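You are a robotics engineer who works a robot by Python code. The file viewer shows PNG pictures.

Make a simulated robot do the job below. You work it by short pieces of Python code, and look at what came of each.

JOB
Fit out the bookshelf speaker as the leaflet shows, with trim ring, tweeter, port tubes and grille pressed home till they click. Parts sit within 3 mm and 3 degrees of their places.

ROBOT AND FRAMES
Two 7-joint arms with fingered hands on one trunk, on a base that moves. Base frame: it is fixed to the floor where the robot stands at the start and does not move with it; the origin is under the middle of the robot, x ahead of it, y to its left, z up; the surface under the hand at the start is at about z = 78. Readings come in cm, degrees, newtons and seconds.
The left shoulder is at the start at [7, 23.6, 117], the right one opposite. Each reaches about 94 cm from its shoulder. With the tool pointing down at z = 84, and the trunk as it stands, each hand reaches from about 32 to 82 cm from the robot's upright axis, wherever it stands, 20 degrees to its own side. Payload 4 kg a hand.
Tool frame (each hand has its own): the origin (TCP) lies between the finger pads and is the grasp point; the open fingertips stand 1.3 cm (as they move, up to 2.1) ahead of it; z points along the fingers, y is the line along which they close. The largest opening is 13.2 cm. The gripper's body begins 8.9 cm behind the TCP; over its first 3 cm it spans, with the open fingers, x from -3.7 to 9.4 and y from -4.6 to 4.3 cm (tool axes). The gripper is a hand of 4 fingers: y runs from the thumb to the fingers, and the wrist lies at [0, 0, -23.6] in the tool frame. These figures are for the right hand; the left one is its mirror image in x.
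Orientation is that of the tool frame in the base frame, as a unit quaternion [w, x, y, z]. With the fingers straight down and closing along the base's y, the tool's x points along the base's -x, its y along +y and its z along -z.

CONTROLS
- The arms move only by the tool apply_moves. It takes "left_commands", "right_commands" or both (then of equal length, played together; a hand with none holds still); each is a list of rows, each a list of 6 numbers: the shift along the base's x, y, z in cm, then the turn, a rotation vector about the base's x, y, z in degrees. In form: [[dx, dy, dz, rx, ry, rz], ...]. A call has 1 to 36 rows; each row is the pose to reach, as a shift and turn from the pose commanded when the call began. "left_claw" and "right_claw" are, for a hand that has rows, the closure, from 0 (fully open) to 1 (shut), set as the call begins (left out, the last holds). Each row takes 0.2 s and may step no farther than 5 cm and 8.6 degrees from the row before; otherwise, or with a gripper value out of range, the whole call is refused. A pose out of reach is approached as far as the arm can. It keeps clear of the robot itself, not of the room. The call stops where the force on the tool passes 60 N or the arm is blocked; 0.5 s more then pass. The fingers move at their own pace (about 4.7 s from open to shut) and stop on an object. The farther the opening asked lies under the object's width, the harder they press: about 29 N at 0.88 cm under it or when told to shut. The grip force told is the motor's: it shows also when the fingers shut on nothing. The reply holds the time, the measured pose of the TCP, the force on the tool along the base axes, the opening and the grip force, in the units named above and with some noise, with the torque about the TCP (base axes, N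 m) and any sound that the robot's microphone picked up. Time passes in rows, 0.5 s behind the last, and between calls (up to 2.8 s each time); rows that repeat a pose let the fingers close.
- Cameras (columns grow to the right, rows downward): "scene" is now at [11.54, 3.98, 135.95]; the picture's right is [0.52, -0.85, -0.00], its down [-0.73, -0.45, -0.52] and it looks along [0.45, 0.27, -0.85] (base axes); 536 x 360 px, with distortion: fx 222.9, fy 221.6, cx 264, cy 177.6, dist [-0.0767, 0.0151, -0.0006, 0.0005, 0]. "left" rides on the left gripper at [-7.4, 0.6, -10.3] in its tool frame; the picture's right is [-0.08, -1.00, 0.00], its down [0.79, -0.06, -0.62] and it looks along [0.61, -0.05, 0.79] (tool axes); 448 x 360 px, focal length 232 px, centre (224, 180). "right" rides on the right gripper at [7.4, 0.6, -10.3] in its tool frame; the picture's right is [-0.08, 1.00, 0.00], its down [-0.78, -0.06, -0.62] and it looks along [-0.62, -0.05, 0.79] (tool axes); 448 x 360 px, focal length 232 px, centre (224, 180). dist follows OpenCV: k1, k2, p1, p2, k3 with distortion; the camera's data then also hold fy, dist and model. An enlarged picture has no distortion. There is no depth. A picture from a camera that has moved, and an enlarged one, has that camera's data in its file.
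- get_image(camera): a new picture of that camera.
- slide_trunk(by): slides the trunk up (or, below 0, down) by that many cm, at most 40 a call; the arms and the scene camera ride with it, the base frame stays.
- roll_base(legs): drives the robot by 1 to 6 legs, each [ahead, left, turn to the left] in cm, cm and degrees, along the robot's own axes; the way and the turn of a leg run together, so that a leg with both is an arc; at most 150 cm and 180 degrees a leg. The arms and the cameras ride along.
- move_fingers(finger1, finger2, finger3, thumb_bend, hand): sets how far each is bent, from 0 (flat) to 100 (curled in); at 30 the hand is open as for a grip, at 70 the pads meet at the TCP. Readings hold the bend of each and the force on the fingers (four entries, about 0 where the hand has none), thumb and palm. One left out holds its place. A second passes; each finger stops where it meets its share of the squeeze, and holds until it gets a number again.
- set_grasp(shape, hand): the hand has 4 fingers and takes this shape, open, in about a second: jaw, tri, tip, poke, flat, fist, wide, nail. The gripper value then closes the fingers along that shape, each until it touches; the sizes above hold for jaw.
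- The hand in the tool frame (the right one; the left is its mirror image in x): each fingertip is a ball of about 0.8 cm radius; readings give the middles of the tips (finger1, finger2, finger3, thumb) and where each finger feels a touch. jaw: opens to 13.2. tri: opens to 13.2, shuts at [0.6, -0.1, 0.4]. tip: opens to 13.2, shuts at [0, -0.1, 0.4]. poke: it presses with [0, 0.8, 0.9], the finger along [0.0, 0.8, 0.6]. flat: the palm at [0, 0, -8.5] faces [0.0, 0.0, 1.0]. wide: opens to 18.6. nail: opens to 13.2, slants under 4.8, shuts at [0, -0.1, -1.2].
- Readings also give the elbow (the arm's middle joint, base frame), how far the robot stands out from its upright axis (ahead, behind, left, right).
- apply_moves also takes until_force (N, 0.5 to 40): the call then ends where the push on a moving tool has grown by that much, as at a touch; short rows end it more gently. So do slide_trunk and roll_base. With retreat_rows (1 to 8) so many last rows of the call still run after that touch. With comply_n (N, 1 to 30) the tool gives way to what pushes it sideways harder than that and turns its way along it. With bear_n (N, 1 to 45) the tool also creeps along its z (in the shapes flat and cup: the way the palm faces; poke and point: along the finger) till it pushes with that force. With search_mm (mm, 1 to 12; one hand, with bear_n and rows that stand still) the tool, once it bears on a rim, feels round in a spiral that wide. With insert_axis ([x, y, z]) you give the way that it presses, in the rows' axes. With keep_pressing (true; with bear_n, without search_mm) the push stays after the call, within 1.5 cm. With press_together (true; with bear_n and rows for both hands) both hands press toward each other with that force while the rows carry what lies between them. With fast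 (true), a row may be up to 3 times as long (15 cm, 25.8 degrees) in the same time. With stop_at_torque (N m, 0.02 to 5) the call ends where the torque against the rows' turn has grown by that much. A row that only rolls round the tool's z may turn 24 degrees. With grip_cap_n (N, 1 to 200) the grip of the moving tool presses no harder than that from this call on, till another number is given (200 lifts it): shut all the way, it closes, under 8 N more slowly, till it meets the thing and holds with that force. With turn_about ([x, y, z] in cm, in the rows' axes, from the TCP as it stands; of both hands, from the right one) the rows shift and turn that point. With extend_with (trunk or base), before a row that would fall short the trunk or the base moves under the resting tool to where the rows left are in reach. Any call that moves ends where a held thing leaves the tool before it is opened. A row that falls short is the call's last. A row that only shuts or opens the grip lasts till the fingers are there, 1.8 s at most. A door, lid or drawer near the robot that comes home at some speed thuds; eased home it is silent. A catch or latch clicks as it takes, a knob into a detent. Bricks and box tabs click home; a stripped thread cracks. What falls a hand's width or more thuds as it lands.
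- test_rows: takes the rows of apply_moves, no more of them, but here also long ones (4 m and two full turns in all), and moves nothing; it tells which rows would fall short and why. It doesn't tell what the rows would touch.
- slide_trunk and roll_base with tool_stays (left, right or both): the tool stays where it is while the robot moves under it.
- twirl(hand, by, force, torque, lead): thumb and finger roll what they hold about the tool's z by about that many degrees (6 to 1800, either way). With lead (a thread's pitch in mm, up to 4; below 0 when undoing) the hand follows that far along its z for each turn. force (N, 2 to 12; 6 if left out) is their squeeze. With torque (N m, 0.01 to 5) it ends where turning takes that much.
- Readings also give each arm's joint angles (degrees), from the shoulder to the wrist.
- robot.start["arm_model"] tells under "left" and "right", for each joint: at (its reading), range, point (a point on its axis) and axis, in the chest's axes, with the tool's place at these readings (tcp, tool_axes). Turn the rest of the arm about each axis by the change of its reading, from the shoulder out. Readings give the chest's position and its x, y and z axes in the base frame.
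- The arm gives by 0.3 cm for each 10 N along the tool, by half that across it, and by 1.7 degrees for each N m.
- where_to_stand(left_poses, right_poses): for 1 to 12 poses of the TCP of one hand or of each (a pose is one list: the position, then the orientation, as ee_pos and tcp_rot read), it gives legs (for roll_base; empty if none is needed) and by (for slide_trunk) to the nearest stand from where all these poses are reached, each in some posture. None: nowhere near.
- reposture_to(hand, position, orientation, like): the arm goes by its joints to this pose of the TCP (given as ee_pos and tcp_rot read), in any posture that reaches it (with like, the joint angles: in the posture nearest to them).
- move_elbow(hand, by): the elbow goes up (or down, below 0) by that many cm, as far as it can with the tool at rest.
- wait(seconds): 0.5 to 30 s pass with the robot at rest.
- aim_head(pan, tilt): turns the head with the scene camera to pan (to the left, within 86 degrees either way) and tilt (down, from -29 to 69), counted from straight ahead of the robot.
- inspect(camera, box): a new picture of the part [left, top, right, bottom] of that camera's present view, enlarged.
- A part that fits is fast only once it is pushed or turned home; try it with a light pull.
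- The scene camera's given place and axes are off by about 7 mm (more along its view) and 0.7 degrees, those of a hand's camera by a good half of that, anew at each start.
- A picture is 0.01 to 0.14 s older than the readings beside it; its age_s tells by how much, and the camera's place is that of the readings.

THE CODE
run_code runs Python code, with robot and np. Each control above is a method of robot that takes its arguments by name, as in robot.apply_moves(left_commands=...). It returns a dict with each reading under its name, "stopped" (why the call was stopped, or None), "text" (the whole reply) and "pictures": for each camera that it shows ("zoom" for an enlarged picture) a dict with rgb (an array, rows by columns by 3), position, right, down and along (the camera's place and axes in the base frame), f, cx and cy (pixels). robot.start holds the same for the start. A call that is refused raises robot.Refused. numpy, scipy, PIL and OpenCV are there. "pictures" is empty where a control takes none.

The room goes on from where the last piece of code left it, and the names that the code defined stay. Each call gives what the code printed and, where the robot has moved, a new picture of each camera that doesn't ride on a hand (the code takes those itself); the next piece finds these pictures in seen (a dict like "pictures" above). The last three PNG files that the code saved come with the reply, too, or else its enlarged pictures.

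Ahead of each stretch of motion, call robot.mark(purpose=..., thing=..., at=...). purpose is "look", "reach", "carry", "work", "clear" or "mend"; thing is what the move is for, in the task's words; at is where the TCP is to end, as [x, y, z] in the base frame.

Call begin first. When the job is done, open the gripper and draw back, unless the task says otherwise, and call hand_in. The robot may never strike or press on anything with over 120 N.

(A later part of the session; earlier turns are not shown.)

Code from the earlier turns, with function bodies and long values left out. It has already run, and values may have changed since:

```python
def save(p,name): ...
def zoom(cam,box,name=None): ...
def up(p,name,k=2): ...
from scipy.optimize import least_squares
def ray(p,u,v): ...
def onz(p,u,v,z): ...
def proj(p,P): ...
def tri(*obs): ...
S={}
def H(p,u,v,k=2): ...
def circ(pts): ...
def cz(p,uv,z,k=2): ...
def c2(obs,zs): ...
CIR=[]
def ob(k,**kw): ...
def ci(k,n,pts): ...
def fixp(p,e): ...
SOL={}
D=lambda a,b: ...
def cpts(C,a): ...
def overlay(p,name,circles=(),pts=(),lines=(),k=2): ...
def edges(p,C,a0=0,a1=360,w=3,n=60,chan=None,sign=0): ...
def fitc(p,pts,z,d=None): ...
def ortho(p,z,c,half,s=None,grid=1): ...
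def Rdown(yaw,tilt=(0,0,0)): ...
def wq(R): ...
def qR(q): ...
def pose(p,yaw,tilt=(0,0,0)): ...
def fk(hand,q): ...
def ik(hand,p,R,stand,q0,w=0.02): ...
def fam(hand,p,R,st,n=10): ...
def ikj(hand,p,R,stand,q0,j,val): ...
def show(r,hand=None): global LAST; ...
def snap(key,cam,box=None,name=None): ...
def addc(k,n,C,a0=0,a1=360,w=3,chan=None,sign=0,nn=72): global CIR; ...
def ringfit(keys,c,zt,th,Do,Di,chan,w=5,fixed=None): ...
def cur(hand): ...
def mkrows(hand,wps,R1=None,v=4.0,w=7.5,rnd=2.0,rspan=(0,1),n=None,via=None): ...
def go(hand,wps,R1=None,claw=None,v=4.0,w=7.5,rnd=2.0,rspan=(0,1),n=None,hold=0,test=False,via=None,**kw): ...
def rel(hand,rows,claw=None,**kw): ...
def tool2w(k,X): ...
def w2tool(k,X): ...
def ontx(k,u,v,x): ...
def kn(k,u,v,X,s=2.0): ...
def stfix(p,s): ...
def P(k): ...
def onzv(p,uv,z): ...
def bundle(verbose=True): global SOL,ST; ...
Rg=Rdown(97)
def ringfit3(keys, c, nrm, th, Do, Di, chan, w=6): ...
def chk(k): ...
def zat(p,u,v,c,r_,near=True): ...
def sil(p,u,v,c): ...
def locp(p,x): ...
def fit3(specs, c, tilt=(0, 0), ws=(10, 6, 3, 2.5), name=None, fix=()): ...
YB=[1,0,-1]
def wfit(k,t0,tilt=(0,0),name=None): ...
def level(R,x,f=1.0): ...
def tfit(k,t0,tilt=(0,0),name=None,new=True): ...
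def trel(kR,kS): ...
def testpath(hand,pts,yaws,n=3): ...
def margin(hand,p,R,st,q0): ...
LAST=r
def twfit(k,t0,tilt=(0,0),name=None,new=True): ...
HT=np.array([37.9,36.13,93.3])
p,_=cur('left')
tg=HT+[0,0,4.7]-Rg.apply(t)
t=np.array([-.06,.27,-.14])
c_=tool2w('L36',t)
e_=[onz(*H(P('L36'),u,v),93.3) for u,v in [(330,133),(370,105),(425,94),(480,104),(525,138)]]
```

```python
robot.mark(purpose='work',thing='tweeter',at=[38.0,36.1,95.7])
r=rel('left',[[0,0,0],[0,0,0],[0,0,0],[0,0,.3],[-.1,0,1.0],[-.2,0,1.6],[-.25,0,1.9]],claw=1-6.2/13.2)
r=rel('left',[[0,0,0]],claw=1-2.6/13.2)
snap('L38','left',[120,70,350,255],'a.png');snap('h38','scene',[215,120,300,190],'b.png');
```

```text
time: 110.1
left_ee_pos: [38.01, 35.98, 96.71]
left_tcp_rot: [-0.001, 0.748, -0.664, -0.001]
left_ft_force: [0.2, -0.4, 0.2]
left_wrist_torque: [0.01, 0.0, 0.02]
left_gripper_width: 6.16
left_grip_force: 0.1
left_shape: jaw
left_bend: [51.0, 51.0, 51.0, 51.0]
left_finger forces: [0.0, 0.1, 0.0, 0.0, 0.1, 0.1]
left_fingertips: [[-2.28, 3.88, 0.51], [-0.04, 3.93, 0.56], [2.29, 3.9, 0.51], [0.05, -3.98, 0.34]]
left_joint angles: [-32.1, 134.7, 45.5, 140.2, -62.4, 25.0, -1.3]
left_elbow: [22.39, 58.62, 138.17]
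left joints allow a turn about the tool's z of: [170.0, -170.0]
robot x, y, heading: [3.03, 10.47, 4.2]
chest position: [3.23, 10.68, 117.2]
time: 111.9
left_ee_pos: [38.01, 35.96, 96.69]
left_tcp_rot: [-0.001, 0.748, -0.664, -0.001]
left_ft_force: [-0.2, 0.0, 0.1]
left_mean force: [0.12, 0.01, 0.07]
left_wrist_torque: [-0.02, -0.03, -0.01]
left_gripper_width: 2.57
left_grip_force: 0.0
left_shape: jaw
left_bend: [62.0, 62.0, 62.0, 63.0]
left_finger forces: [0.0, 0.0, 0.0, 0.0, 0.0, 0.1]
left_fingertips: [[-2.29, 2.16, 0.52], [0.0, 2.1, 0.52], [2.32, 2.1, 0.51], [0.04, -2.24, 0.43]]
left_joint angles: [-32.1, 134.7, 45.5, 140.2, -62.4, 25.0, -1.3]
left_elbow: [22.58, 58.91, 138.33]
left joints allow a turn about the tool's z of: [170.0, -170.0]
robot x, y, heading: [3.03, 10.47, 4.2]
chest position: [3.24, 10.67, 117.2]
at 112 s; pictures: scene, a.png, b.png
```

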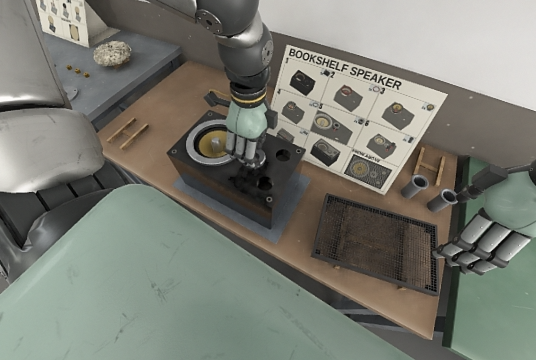

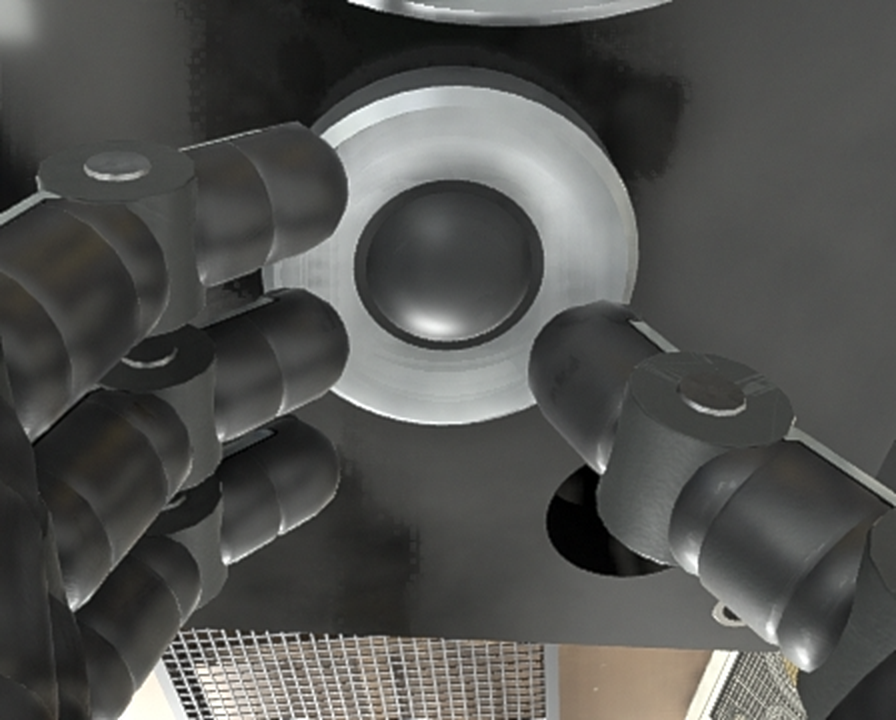

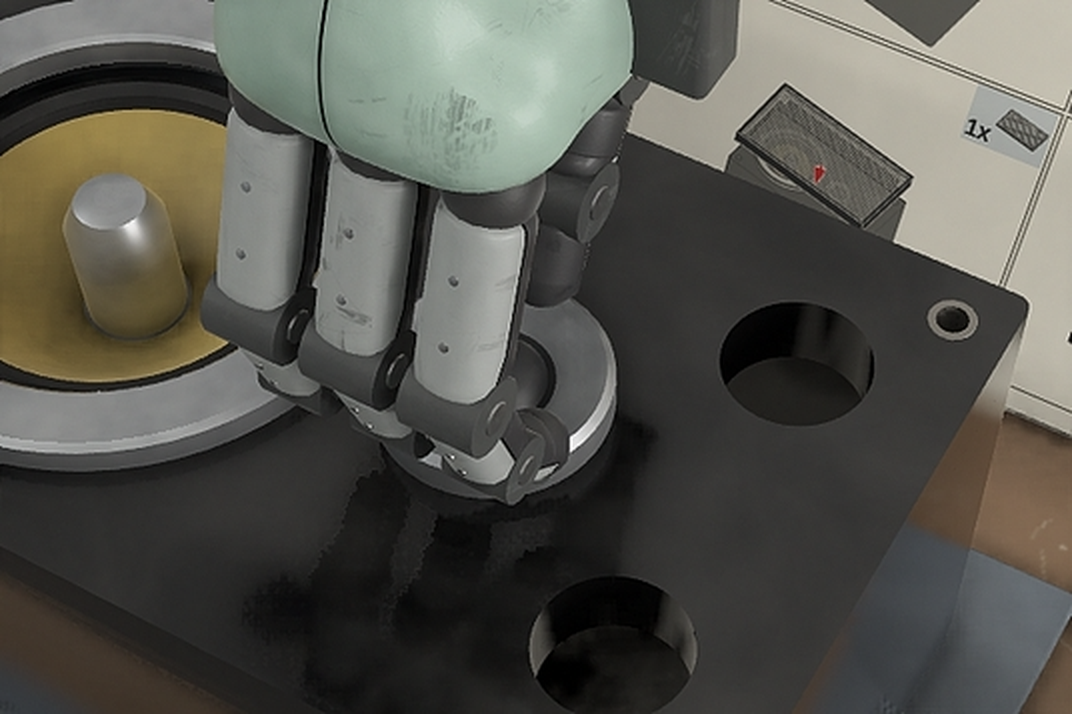

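```python
r=rel('left',[[.05,.03,-.35]]+[[.06,.04,-z] for z in np.arange(.6,2.41,.2)],until_force=28)
snap('L39','left',[120,70,350,255],'a.png');snap('h39','scene',[215,120,300,190],'b.png');
```

```text
time: 114.4
left_ee_pos: [38.11, 35.95, 95.94]
left_tcp_rot: [-0.005, 0.748, -0.664, 0.001]
left_ft_force: [0.4, 0.0, 4.6]
left_wrist_torque: [-0.01, 0.08, 0.02]
left_gripper_width: 2.43
left_grip_force: 0.0
left_shape: jaw
left_bend: [63.0, 63.0, 62.0, 63.0]
left_finger forces: [0.0, 3.8, 0.1, 0.1, 1.1, 0.0]
left_fingertips: [[-2.33, 2.03, 0.51], [0.08, 2.0, 0.55], [2.34, 2.05, 0.57], [-0.01, -2.27, 0.44]]
left_touch: [-, [0.15, 1.97, 1.39], -, [-0.53, -2.59, 1.54]]
left_joint angles: [-32.9, 135.1, 44.7, 140.3, -61.7, 23.1, -1.3]
left_elbow: [22.98, 58.54, 137.69]
left joints allow a turn about the tool's z of: [170.0, -170.0]
robot x, y, heading: [3.04, 10.47, 4.2]
chest position: [3.24, 10.64, 117.18]
heard: snap
stopped in row 10 (left hand): the force on the tool changed by as much as was asked; the commanded pose now lies on the row's line, as far along as the tool got
at 114 s; pictures: scene, a.png, b.png
```

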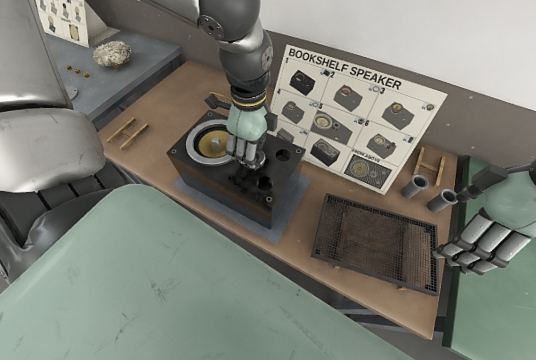

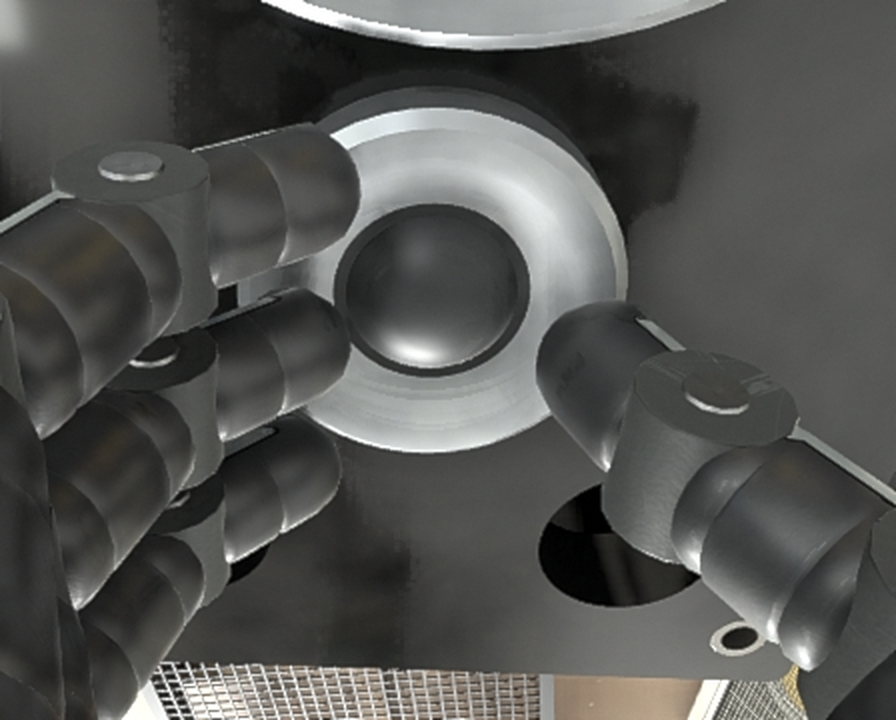

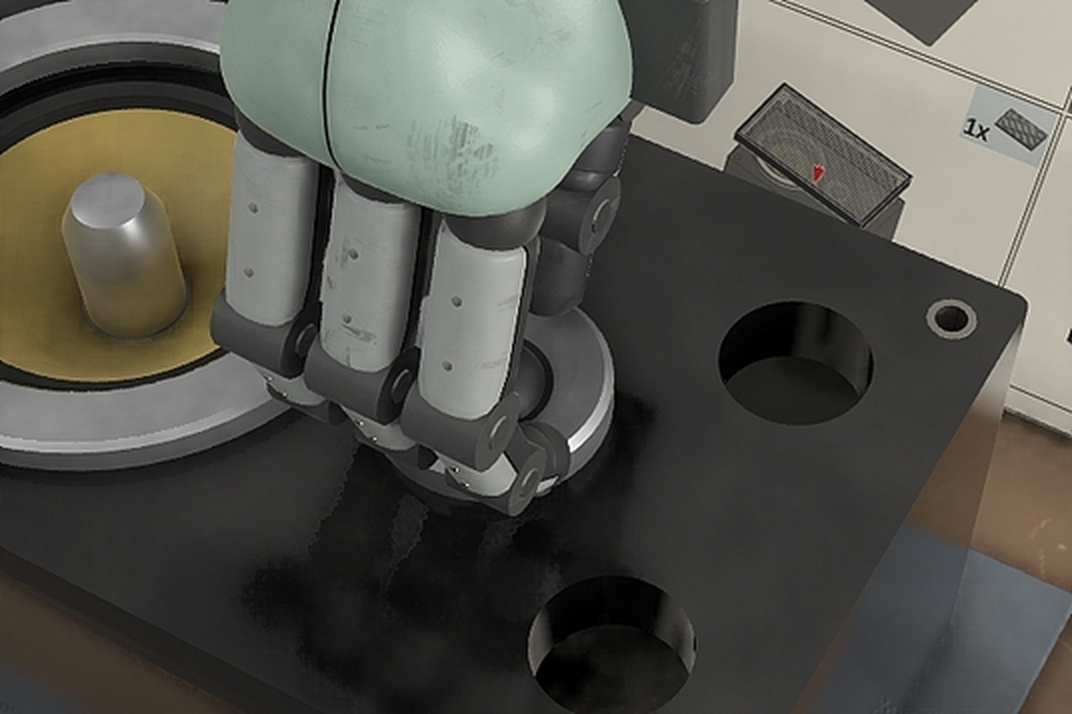

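```python
def go2(lw,lR,lclaw,rw,rR,rclaw,v=4.0,rnd=1.8,lspan=(0,1),rspan=(0,1),**kw):
    n=max(len(mkrows('left',lw,lR,v=v,rnd=rnd,rspan=lspan)),len(mkrows('right',rw,rR,v=v,rnd=rnd,rspan=rspan)))
    a=dict(left_commands=mkrows('left',lw,lR,rnd=rnd,rspan=lspan,n=n),right_commands=mkrows('right',rw,rR,rnd=rnd,rspan=rspan,n=n))
    tt=robot.test_rows(**a)['text'].split('\n')[0];print(tt)
    if 'every row' not in tt: return None
    if lclaw is not None: a['left_claw']=float(lclaw)
    if rclaw is not None: a['right_claw']=float(rclaw)
    return show(robot.apply_moves(**a,**kw))
R1_=Rdown(118)
testpath('right',[[62,-2,98],[63.75,-1.2,92],[63.75,-1.2,85.3],[63.75,-1.2,92],[55,2,102.5],[43.15,31,102.5],[43.15,31,93.5],[43.15,31,100],[64,-9.3,98],[64,-9.3,85.3],[64,-9.3,92],[52,0,102.5],[34.2,29.8,102.5],[34.2,29.8,93.5]],[118]*8+[100]*6)
robot.mark(purpose='reach',thing='port tube',at=[63.75,-1.2,85.4])
r=go2([cur('left')[0]+[0,0,6],[36,62,104]],Rg,0,[[62,-2,98],[63.75,-1.2,91]],R1_,1-6.4/18.6)
snap('R40','right',None,'a.png');snap('cab40','scene',[170,105,320,215],'b.png');snap('L40','left',None,'c.png');
```

```text
right right hand would fall short: row 6, 7, 8, 13, 14 (row 6: the arm would meet the other arm; short by 1.1 cm and 0.0 degrees; the last pose is in reach with the trunk moved by -30.0 cm; with extend_with the robot looks for a place from which the rows are in reach)
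every row is in reach
time: 117.3
left_ee_pos: [35.87, 62.29, 103.93]
left_tcp_rot: [0.005, 0.751, -0.661, -0.002]
left_ft_force: [-0.1, -0.8, -0.6]
left_wrist_torque: [0.02, 0.01, 0.02]
left_gripper_width: 13.2
left_grip_force: 0.1
left_shape: jaw
left_bend: [30.0, 29.0, 30.0, 30.0]
left_finger forces: [0.1, 0.0, 0.0, 0.1, 0.0, 0.0]
left_fingertips: [[-2.31, 7.41, 0.61], [0.03, 7.33, 0.49], [2.27, 7.42, 0.51], [0.01, -7.58, 0.29]]
left_joint angles: [8.1, 132.3, -9.8, 117.4, -68.9, 37.0, -59.0]
left_elbow: [6.46, 60.58, 140.62]
right_ee_pos: [63.85, -1.16, 91.17]
right_tcp_rot: [0.001, 0.855, -0.518, -0.003]
right_ft_force: [0.1, 0.3, -0.4]
right_wrist_torque: [-0.01, 0.02, 0.01]
right_gripper_width: 6.4
right_grip_force: 0.1
right_shape: wide
right_bend: [51.0, 51.0, 51.0, 50.0]
right_finger forces: [0.0, 0.0, 0.1, 0.0, 0.0, 0.0]
right_fingertips: [[2.3, 3.98, 0.5], [-0.04, 3.98, 0.54], [-2.31, 3.98, 0.48], [0.04, -4.27, 0.36]]
right_joint angles: [117.8, 19.9, -127.9, 85.8, -64.1, 28.0, -50.4]
right_elbow: [42.66, -19.91, 131.07]
left joints allow a turn about the tool's z of: [120.0, -230.0]
right joints allow a turn about the tool's z of: [230.0, -130.0]
robot x, y, heading: [3.03, 10.47, 4.2]
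chest position: [3.3, 10.79, 117.16]
at 117 s; pictures: scene, a.png, b.png, c.png
```

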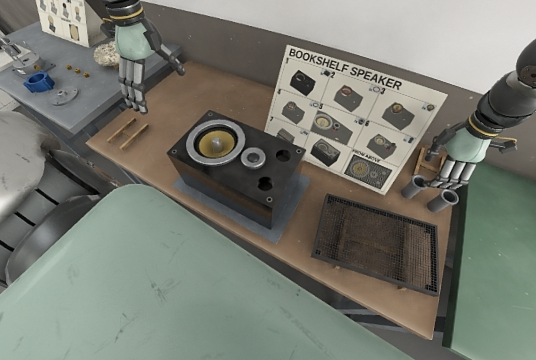

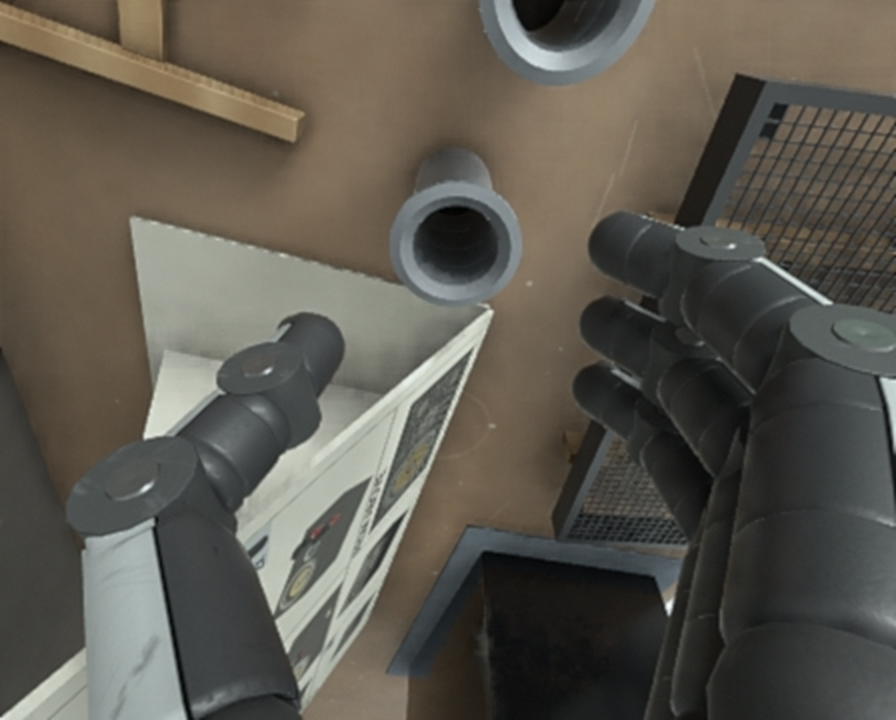

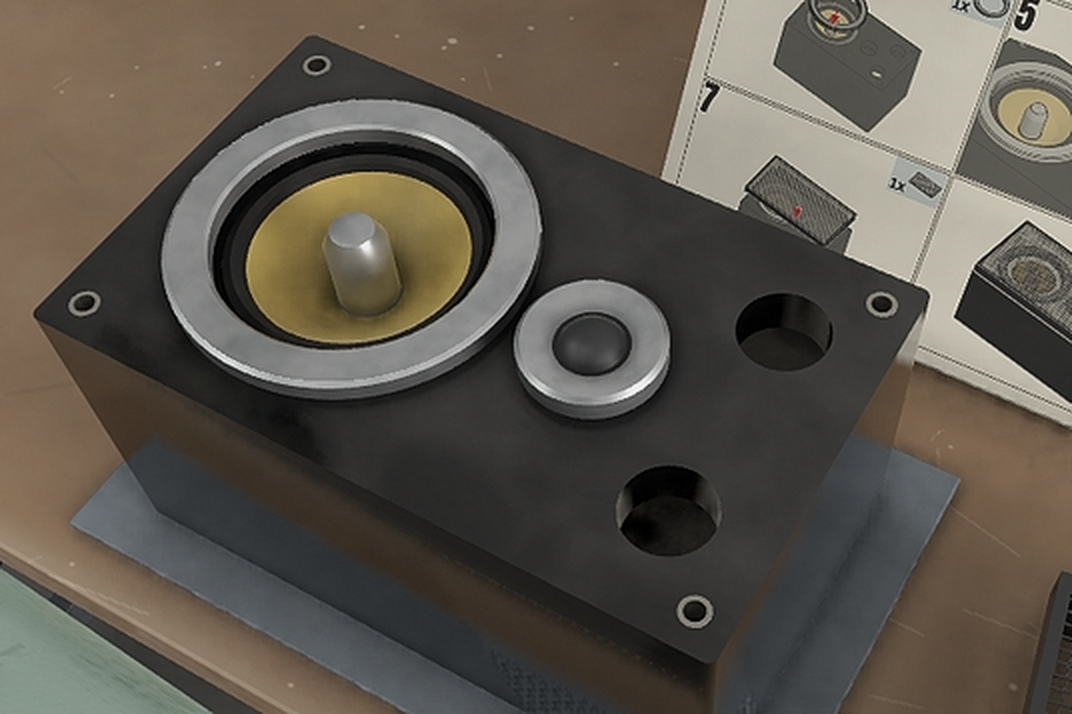

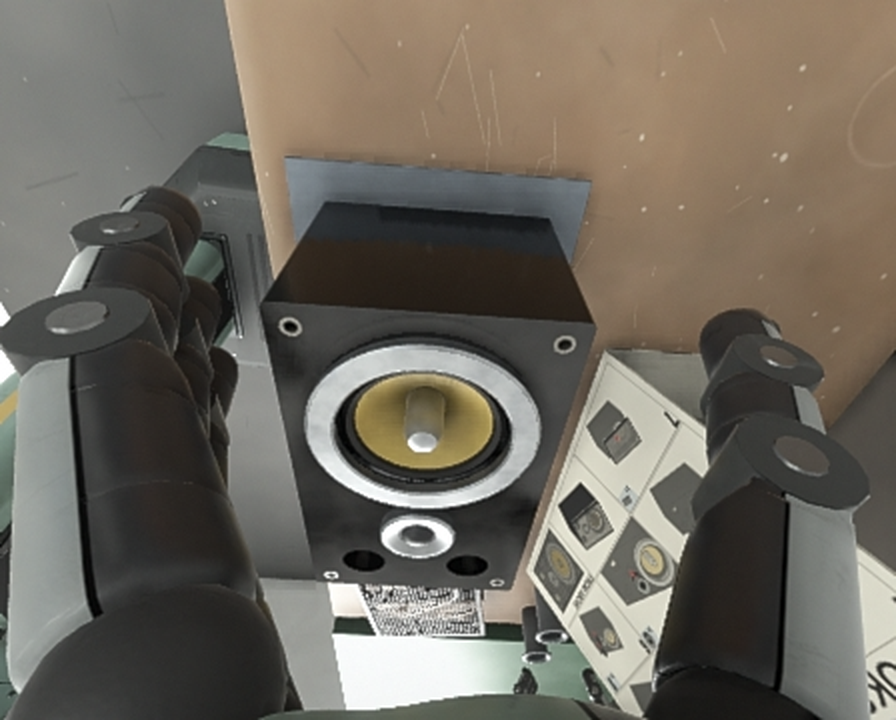

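```python
snap('R40z','right',[130,60,340,229],'a.png');snap('tr40','scene',[385,160,475,220],'b.png');snap('L40z','left',[120,140,320,301],'c.png')
ft40=LAST['right_fingertips'];print([(proj(P('R40z'),tool2w('R40z',f))*2).round(0) for f in ft40])
testpath('right',[[63.75,-1.2,85.3],[63.75,-1.2,92],[55,2,102.5],[43.15,31,102.5],[43.15,31,93.5],[43.15,31,100],[64,-9.3,98],[64,-9.3,85.3],[64,-9.3,92],[52,0,102.5],[34.2,29.8,102.5],[34.2,29.8,93.5]],[118]*6+[100]*6)
```

```text
[array([766., 271.]), array([736., 440.]), array([715., 575.]), array([ 98., 480.])]
right every row is in reach
at 117 s; pictures: scene, a.png, b.png, c.png
```

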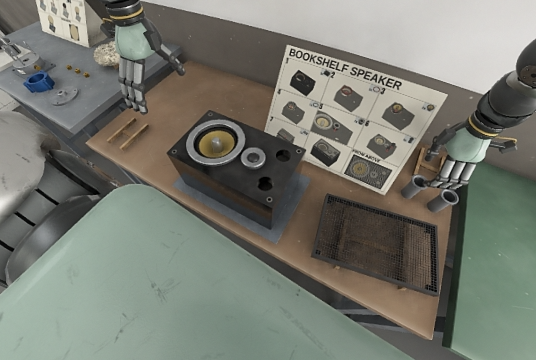

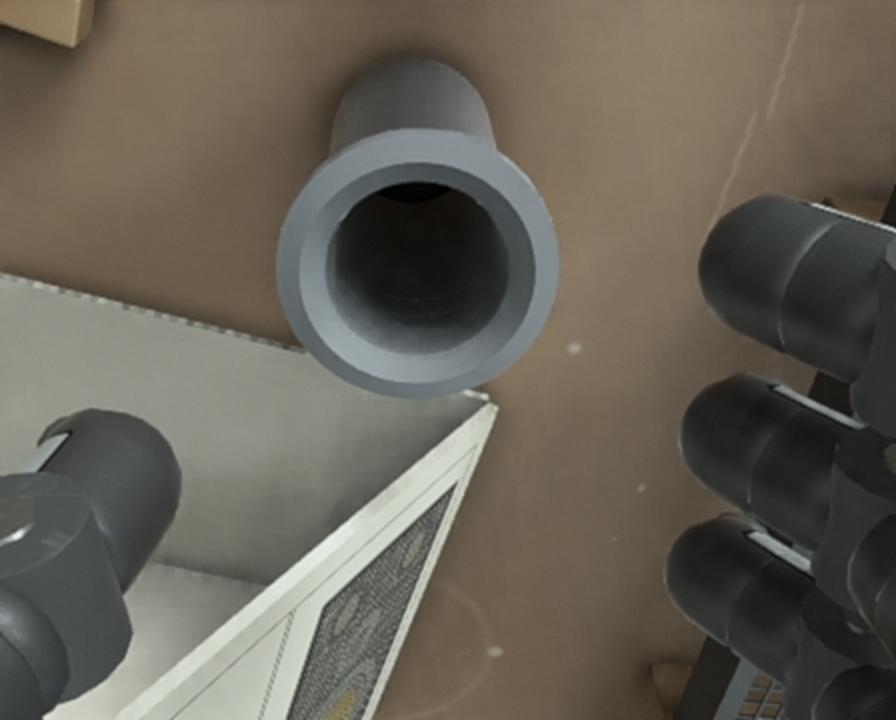

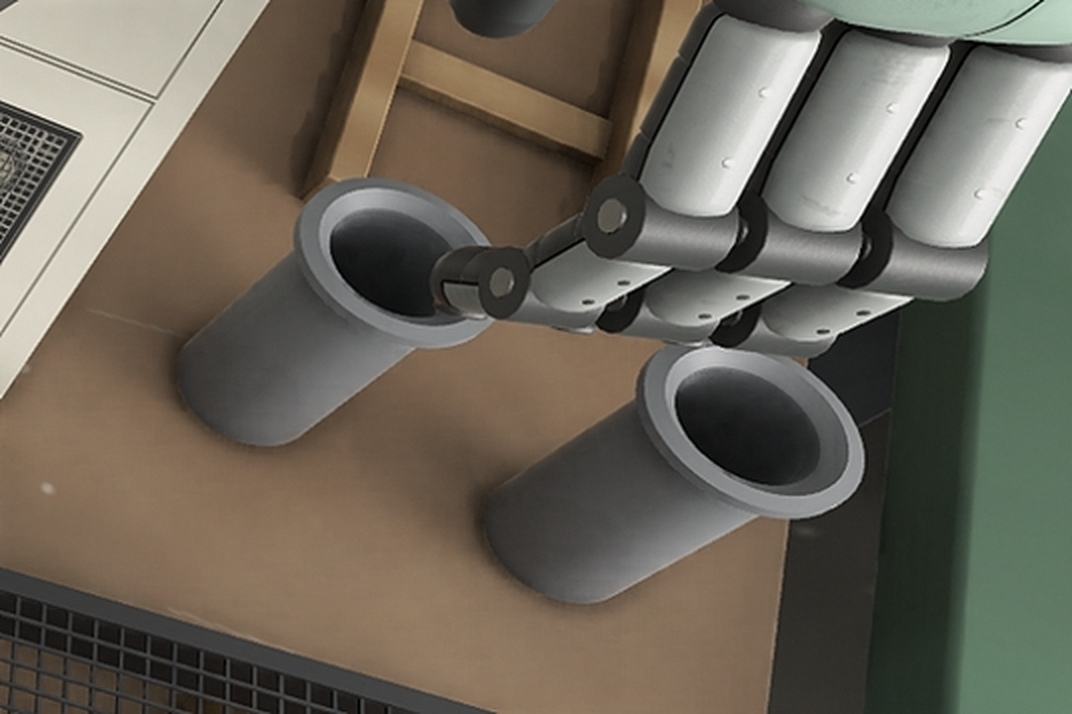

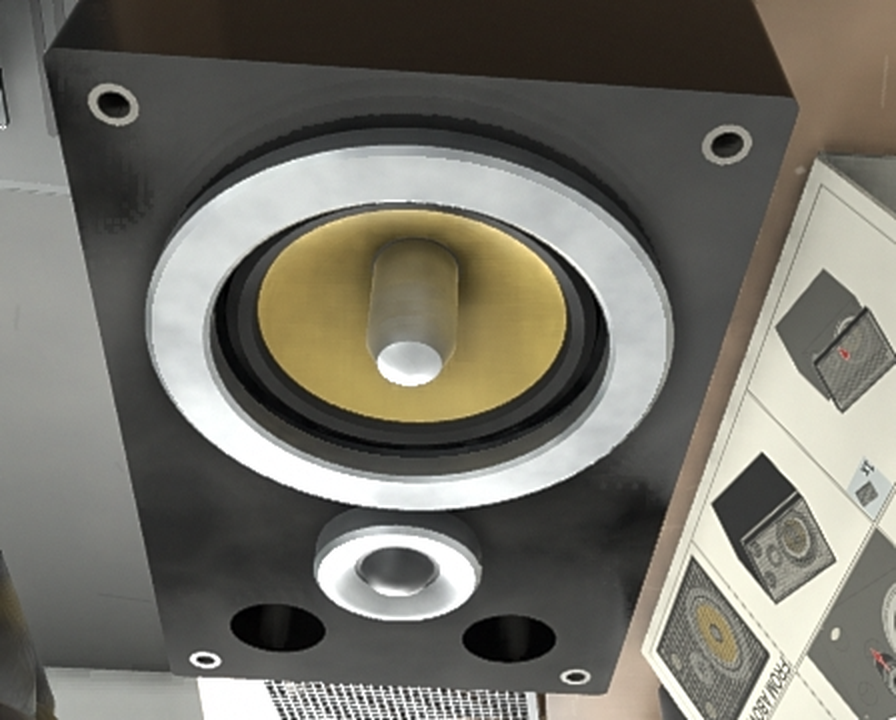

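```python
for (u,v),f in zip([(770,267),(743,438),(722,572),(104,486)],ft40): kn('R40z',u,v,tool2w('R40z',f))
ob('R40z',tB=(574,348),tA=(494,652));ob('R40',gFR=(768,81),gFL=(561,542));ob('tr40',tB=(47,488))
ob('L40z',cNL=(113,104),cFL=(727,145),cNR=(205,660),cFR=(575,677));ob('cab40',cNL=(84,303),cFL=(316,65),cNR=(694,611),cFR=(881,304))
ob('R30',cNL=(520,667));ob('L37',cFR=(749,684));ob('L36',cFR=(712,577))
ci('R40z','pL',[(276,270),(315,177),(360,144),(417,132),(475,145),(520,177),(558,266),(520,357),(417,397),(320,362)])
ci('tr40','pR',[(646,390),(665,350),(800,366),(845,410),(864,462),(845,498),(795,513),(725,492),(668,443)])
ci('cab40','cPN',[(615,510),(632,477),(668,464),(707,478),(722,512),(705,544),(668,556),(630,542)])
ci('cab40','cPF',[(736,330),(749,303),(781,292),(817,305),(833,335),(819,361),(787,371),(752,359)])
CIR[:]=[o for o in CIR if o[0]!='R22p' and not(o[0]=='tr1' and o[1]=='xti') and not(o[0]=='h19')]
SOL['xy']=np.array([36.45,46.97,93.1,8.97])
for k,c0 in [('R26',[36.85,47.17]),('R30',[36.85,47.1]),('cab21',[36.45,46.97]),('cab40',[36.45,46.97]),('h20',[36.45,46.9]),('L40z',[36.5,46.8])]: addc(k,'xy',c0+[93.1,8.97],w=8,chan=YB,sign=-1,nn=36)
import time;t0=time.time();bundle();print(time.time()-t0)
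pp=P('tr40');C=SOL['pR']
print('flange bottom',zat(pp,690,476,C,2.42),zat(pp,695,471,C,2.42),'body',sil(pp,560,446,C),sil(pp,690,553,C),sil(pp,500,482,C),sil(pp,620,592,C))
```

```text
R26 xy [36.86 47.14 93.1   8.96] 36
R30 xy [36.85 47.06 93.1   8.98] 36
cab21 xy [36.44 46.98 93.1   8.97] 36
cab40 xy [36.47 46.87 93.1   8.91] 36
h20 xy [36.4  46.91 93.1   8.92] 36
L40z xy [36.6  47.28 93.1   8.84] 31
  res Rtr tK [1.66 0.67]
  res L1cab cNL [-1.33 -0.68]
  res R40 gFL [-1.97 -0.28]
  kn R40z [-4.32 -3.2 ]
  cres L8s cPN 1.08
cost 175.1 {'scene': array([ 0.44, -0.24, -0.36, -0.21, -1.11, -1.14]), 'left': array([-0.39,  0.13,  0.37, -0.19, -0.11,  0.13]), 'right': array([-0.4 , -0.05,  0.25, -0.05,  0.18, -0.21])} {'t': 78.1, 'c': 93.38, 'g': 82.46, 'p': 85.33} [ 0.09 -0.01 -0.05]
cFL [43.14 55.53 93.38]
cFR [46.57 28.71 93.38]
cNL [28.25 53.57 93.38]
cNR [31.69 26.8  93.38]
gFL [47.01 18.18 82.46]
gFR [55.88 -9.94 82.46]
gNL [30.38 12.98 82.46]
gNR [ 39.2  -15.16  82.46]
xNLb [30.36 13.   80.33]
xplug [33.41 68.44 86.19]
xs1 [22.48 83.13 79.47]
xs2 [21.61 90.11 79.46]
xs3 [35.27 84.77 79.46]
cPF [43.29 31.   93.38  3.69]
cPN [34.35 29.83 93.38  3.68]
cT [38.06 36.18 93.38  4.53]
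cW [36.62 47.05 93.38 13.63]
pL [63.87 -1.12 85.33  4.81]
pR [64.21 -9.24 85.33  4.79]
xti [77.99 -4.01 80.73 11.59]
xwf [33.43 68.4  84.76 13.47]
xy [36.67 47.08 92.86  8.99]
5.944879531860352
flange bottom 85.18 85.39 body [ 1.82 80.71] [ 1.78 81.15] [ 1.88 78.38] [ 1.78 78.6 ]
at 117 s; pictures: none, as the robot has not moved
```

```python
def tubepos(k,c0,z=85.33,name=None):
    p=snap(k,'right',[130,70,340,239]);C=np.array([c0[0],c0[1],z,4.8]);az=np.degrees(np.arctan2(*S[k]['tcp'][1].apply([-1,0,0])[1::-1]))
    for w in(16,5): e=edges(p,C,az-110,az+110,w,50,YB,1);C,e2=fitc(p,e,z,d=4.8)
    print(k,C,fitc(p,e,z)[0],len(e2),'in tool',w2tool(k,C[:3]))
    if name: overlay(p,name,circles=[C])
    return C
C=SOL['pL'];tg=np.array([C[0],C[1],85.42])-R1_.apply([0,.1,0])
r=go('right',[tg+[0,0,3],tg],R1_,v=1.6,rnd=.8,until_force=4)
C=tubepos('R41',C,name='a.png');print(tg-cur('right')[0])
```

```text
time: 120.2
right_ee_pos: [63.8, -1.1, 85.33]
right_tcp_rot: [0.001, 0.858, -0.514, 0.004]
right_ft_force: [0.4, 0.0, 0.9]
right_wrist_torque: [-0.03, 0.01, 0.01]
right_gripper_width: 6.4
right_grip_force: 0.1
right_shape: wide
right_bend: [51.0, 51.0, 51.0, 50.0]
right_finger forces: [0.0, 0.0, 0.0, 0.1, 0.0, 0.0]
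right_fingertips: [[2.3, 3.98, 0.5], [-0.04, 3.98, 0.54], [-2.31, 3.98, 0.48], [0.04, -4.27, 0.36]]
right_joint angles: [110.1, 20.6, -125.6, 84.6, -63.5, 20.8, -51.4]
right_elbow: [44.05, -20.0, 126.81]
right joints allow a turn about the tool's z of: [230.0, -130.0]
robot x, y, heading: [3.03, 10.47, 4.2]
chest position: [3.23, 10.83, 117.18]
R41 [63.85 -1.1  85.33  4.8 ] [63.85 -1.11 85.33  4.81] 50 in tool [ 0.02 -0.04  0.  ]
[0.16 0.02 0.09]
at 120 s; pictures: scene, a.png
```

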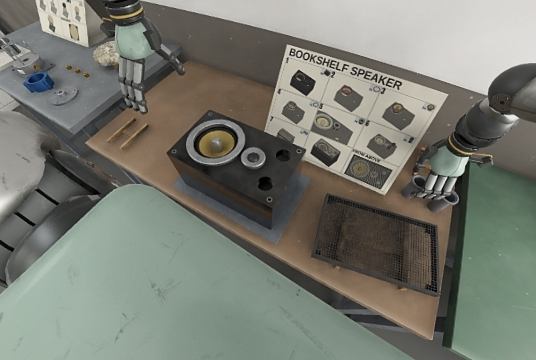

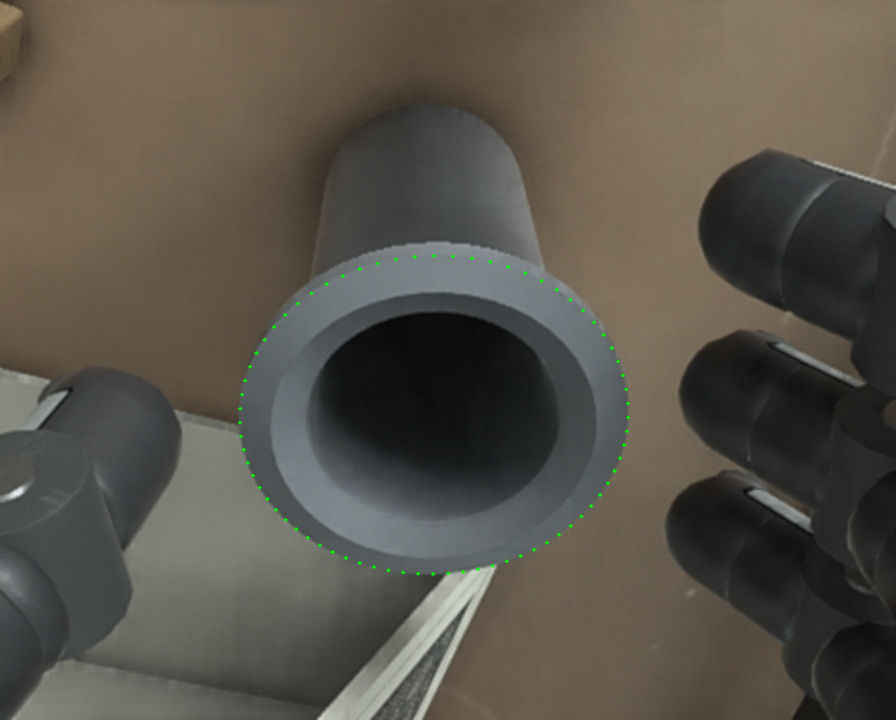

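```python
r=rel('right',[[.05,.02,.1]]+[[.08,.03,.17]]*6,claw=1-3.3/18.6,grip_cap_n=11)
C=tubepos('R42',C,name='c.png')
if min(np.array(r['right_finger forces'])[[1,4]])>2:
    robot.mark(purpose='carry',thing='port tube',at=[43.3,31,94.5])
    p,_=cur('right');r=go('right',[p+[0,0,3]],v=1.5)
    snap('R43','right',[130,70,340,239],'a.png');snap('tr43','scene',[385,155,475,215],'b.png')
```

```text
time: 122.0
right_ee_pos: [63.87, -1.13, 85.4]
right_tcp_rot: [0.001, 0.858, -0.514, 0.004]
right_ft_force: [-0.5, -0.2, -0.1]
right_mean force: [0.09, -0.17, -0.04]
right_wrist_torque: [-0.03, 0.01, 0.01]
right_gripper_width: 3.6
right_grip_force: 11.0
right_shape: wide
right_bend: [63.0, 57.0, 62.0, 59.0]
right_finger forces: [0.3, 6.7, 0.7, 0.0, 7.5, 0.0]
right_fingertips: [[2.4, 2.06, 0.44], [-0.03, 2.9, 0.6], [-2.39, 2.2, 0.4], [0.06, -2.54, 0.22]]
right_touch: [[1.81, 1.95, -0.21], [-0.08, 2.5, 0.41], [-1.92, 2.01, -0.23], [0.1, -1.88, 0.16]]
right_joint angles: [110.2, 20.5, -125.5, 84.4, -63.6, 21.0, -51.5]
right_elbow: [44.23, -19.85, 127.15]
right joints allow a turn about the tool's z of: [230.0, -130.0]
robot x, y, heading: [3.03, 10.47, 4.2]
chest position: [3.23, 10.82, 117.18]
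R42 [63.25 -0.69 85.33  4.8 ] [63.25 -1.03 85.33  5.43] 22 in tool [-0.68  0.34  0.06]
time: 123.1
right_ee_pos: [63.88, -1.19, 88.41]
right_tcp_rot: [0.0, 0.858, -0.514, 0.004]
right_ft_force: [-0.4, -0.2, -0.5]
right_wrist_torque: [-0.01, -0.02, -0.04]
right_gripper_width: 3.45
right_grip_force: 4.8
right_shape: wide
right_bend: [62.0, 57.0, 62.0, 60.0]
right_finger forces: [0.1, 4.6, 0.2, 0.0, 4.4, 0.0]
right_fingertips: [[2.31, 2.21, 0.43], [-0.03, 2.9, 0.6], [-2.39, 2.2, 0.4], [0.08, -2.65, 0.44]]
right_touch: [-, [-0.05, 2.37, 0.35], -, [0.13, -1.89, 0.33]]
right_joint angles: [113.1, 21.0, -124.5, 85.1, -66.0, 23.0, -51.9]
right_elbow: [43.43, -20.27, 128.74]
right joints allow a turn about the tool's z of: [230.0, -130.0]
robot x, y, heading: [3.03, 10.47, 4.2]
chest position: [3.23, 10.83, 117.17]
at 123 s; pictures: scene, c.png, a.png, b.png
```

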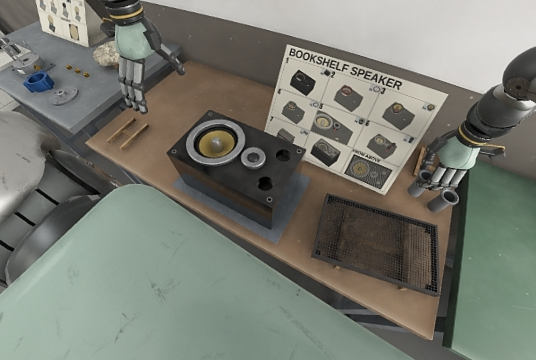

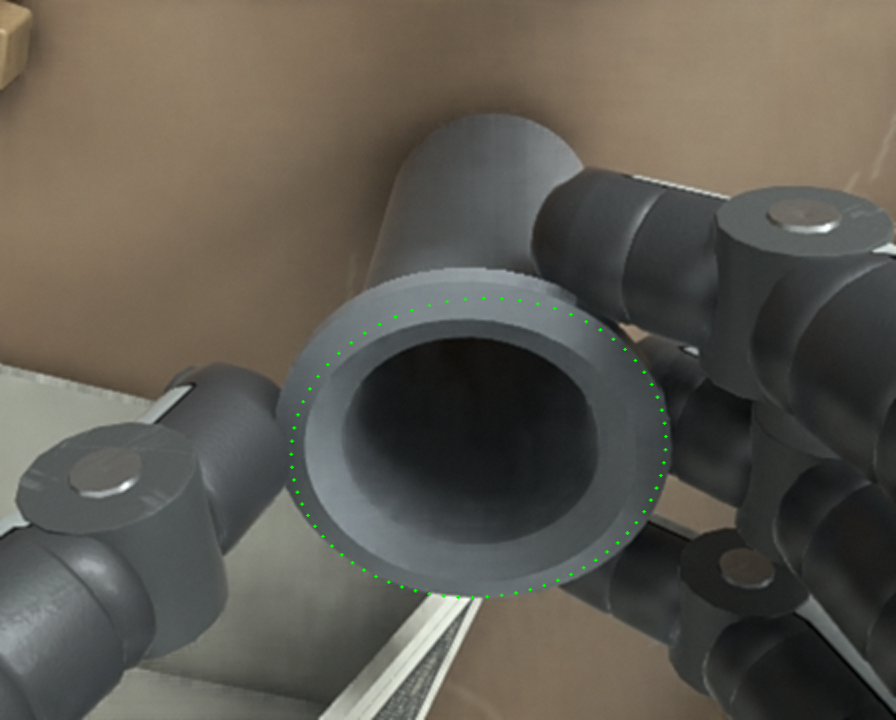

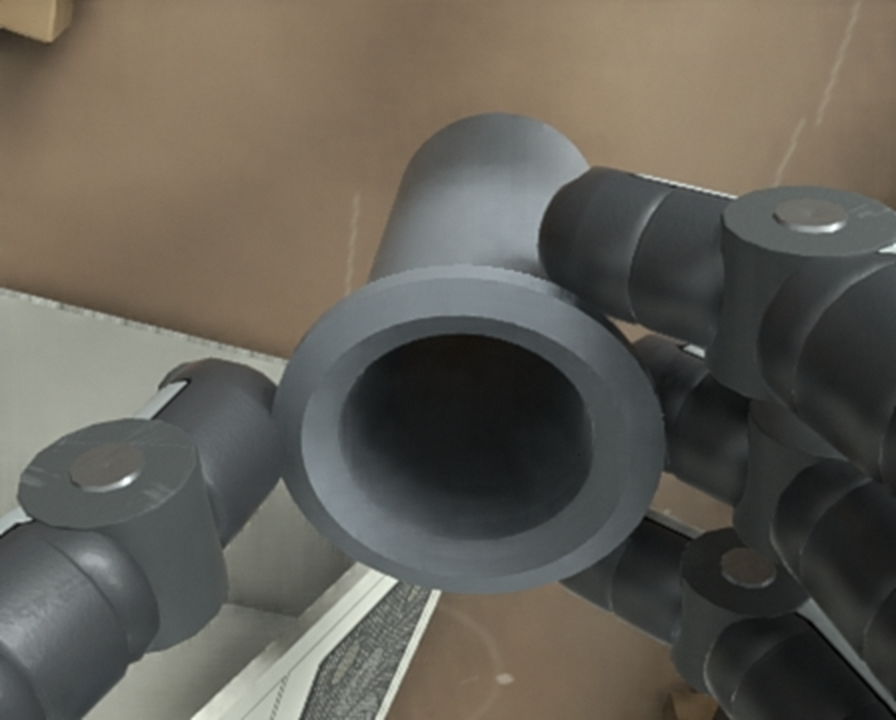

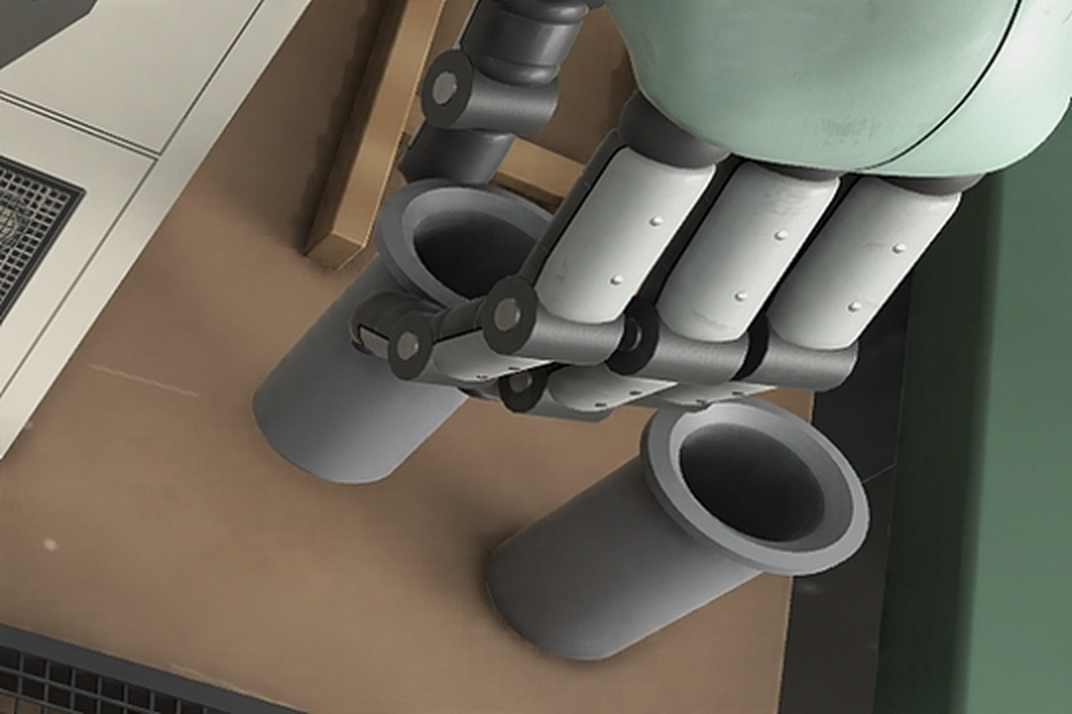

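```python
def tubefit(obs,x0,name=None,prior=None):
    # obs: key -> dict(top=[..], flare=[..], bot=[..], side=[..]) in 2x pixels
    PP={k:(P(k) if isinstance(k,str) else k) for k in obs}
    def f(x):
        r=[]
        for k,o in obs.items():
            L=locp(PP[k],x)
            for nm,(dz,Dm) in TM.items():
                if nm in o: r+=list(np.linalg.norm(onzv(L,(np.array(o[nm])+.5)/2-.5,dz)[:,:2],axis=1)-Dm/2)
            for u,v in o.get('side',[]): r.append(sil(L,u,v,np.zeros(2))[0]-TB/2)
        return np.array(r)
    s=least_squares(f,np.array(x0,float)+1e-3,x_scale=[1,1,1,.15,.15]);x=s.x
    n=np.array([x[3],x[4],1]);n/=np.linalg.norm(n);bot=x[:3]-7.23*n
    print('top',x[:3],'tilt',np.degrees(x[3:]),'bottom',bot,'rms',s.fun.std().round(3))
    if name:
        for k,nm in zip(PP,name): overlay(locp(PP[k],x),nm,circles=[[0,0,a,b] for a,b in TM.values()])
    return x,bot
p41=P('R41');C=np.array([63.85,-1.1])
fl=cz(p41,[(271,425),(310,342),(435,292),(555,338),(597,420),(555,513),(432,558),(315,515)],85.33);print('flare',fl)
print('side',[sil(p41,u,v,C) for u,v in[(313,270),(325,190),(541,262),(524,180)]],'bot',[np.linalg.norm(onz(*H(p41,u,v),78.1)[:2]-C).round(2) for u,v in[(340,150),(380,114),(428,103),(475,115),(510,147)]])
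TM={'top':(0,4.8),'flare':(0,fl[2]),'bot':(-7.23,3.4)};TB=3.56
o43=dict(top=[(272,432),(300,520),(380,578),(480,593),(570,572),(640,515),(664,445)],flare=[(302,440),(340,362),(465,316),(580,357),(632,447),(590,535),(470,577),(345,533)],bot=[(412,160),(450,124),(497,113),(545,123),(580,153)],side=[(372,272),(398,195)])
s43=dict(bot=[(258,425),(290,463),(335,482),(372,478)],side=[(270,372),(345,293),(402,459),(455,402)],top=[(395,196),(440,178),(500,184),(540,205)])
x,bot=tubefit({'R43':o43},[63.5,-1.3,88.6,.1,.05])
x,bot=tubefit({'R43':o43,'tr43':s43},x,name=['a.png','b.png'])
```

```text
flare [63.8  -1.03  4.04  0.01]
side [array([ 1.78, 81.55]), array([ 1.8 , 78.42]), array([ 1.79, 81.64]), array([ 1.84, 78.45])] bot [np.float64(1.78), np.float64(1.77), np.float64(1.78), np.float64(1.8), np.float64(1.82)]
top [63.59 -0.98 88.66] tilt [6.02 4.76] bottom [62.84 -1.58 81.5 ] rms 0.038
top [63.6  -1.07 88.71] tilt [6.52 4.52] bottom [62.79 -1.63 81.54] rms 0.074
at 123 s; pictures: a.png, b.png
```

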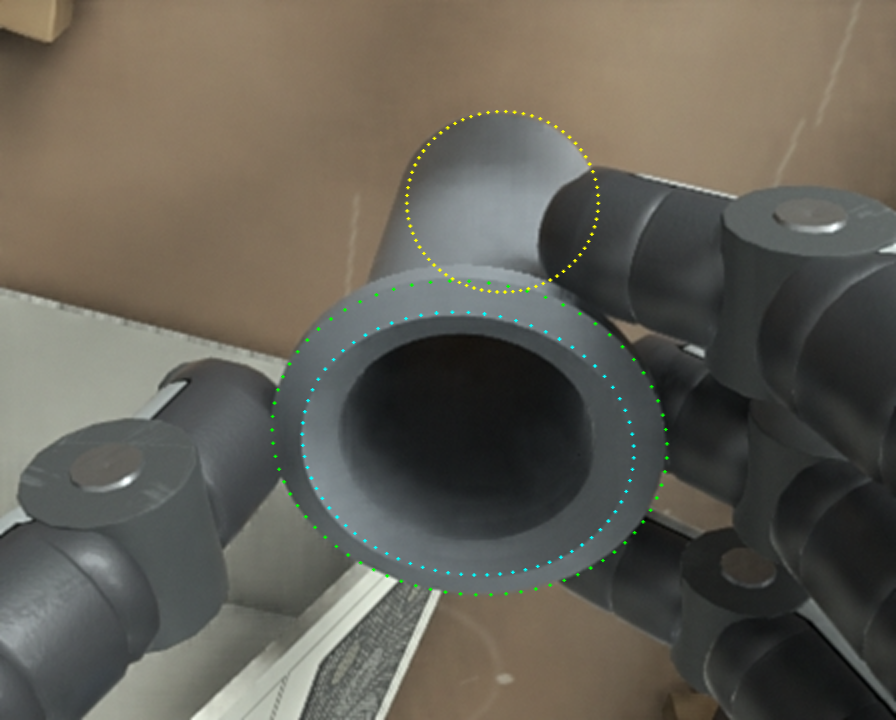

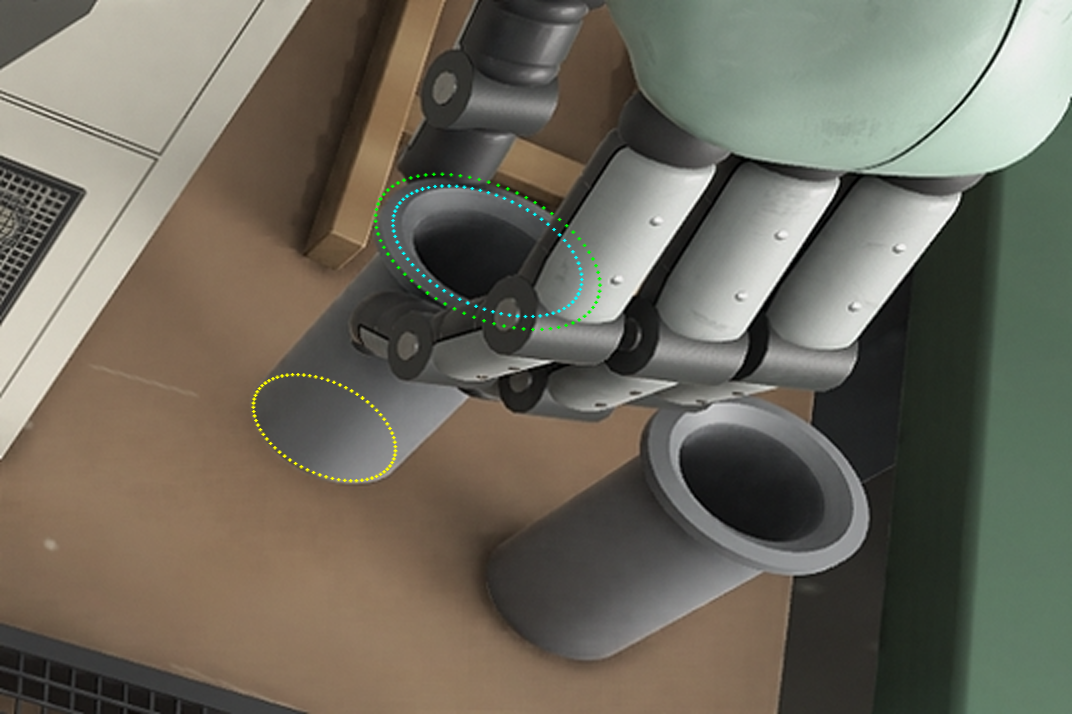

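```python
TM['bot']=(-7.23,3.57);TB=3.58
x,bot=tubefit({'R43':o43},x)
Rp=level(cur('right')[1],x);tb=w2tool('R43',bot)
tg=np.array([SOL['cPF'][0],SOL['cPF'][1],94.1])-Rp.apply(tb);p,_=cur('right')
wp=[p+[-1,0,5],[54,5,102.6],[tg[0],tg[1],102.8],tg]
go('right',wp+[tg-[0,0,7]],Rp,rspan=(0,.6),test=True)
r=go('right',wp,Rp,rspan=(0,.7),v=3.2,rnd=1.5)
snap('R44','right',[130,70,340,239],'a.png');snap('h44','scene',[250,115,325,180],'b.png');snap('L44','left',[190,260,290,340],'c.png');
```

```text
top [63.58 -0.96 88.62] tilt [6.31 4.1 ] bottom [62.79 -1.47 81.45] rms 0.036
every row is in reach
right fingertips at the last pose, as now bent (base frame): [[42.9, 28.0, 93.4], [41.2, 29.7, 93.1], [40.7, 32.0, 93.5], [46.1, 32.3, 94.1]]
time: 127.4
right_ee_pos: [43.72, 30.93, 101.17]
right_tcp_rot: [-0.059, 0.856, -0.512, 0.028]
right_ft_force: [-0.2, 0.2, 0.2]
right_wrist_torque: [-0.02, 0.02, -0.01]
right_gripper_width: 3.45
right_grip_force: 5.0
right_shape: wide
right_bend: [62.0, 57.0, 62.0, 60.0]
right_finger forces: [0.1, 4.8, 0.2, 0.0, 4.4, 0.0]
right_fingertips: [[2.31, 2.21, 0.43], [0.02, 2.91, 0.51], [-2.39, 2.2, 0.4], [0.08, -2.65, 0.44]]
right_touch: [-, [0.02, 2.37, 0.43], -, [0.03, -2.06, 0.31]]
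right_joint angles: [127.6, -12.0, -100.6, 90.7, -67.6, 28.8, -7.5]
right_elbow: [37.22, -0.28, 136.96]
right joints allow a turn about the tool's z of: [180.0, -90.0]
robot x, y, heading: [3.03, 10.47, 4.2]
chest position: [3.23, 11.05, 117.13]
at 127 s; pictures: scene, a.png, b.png, c.png
```

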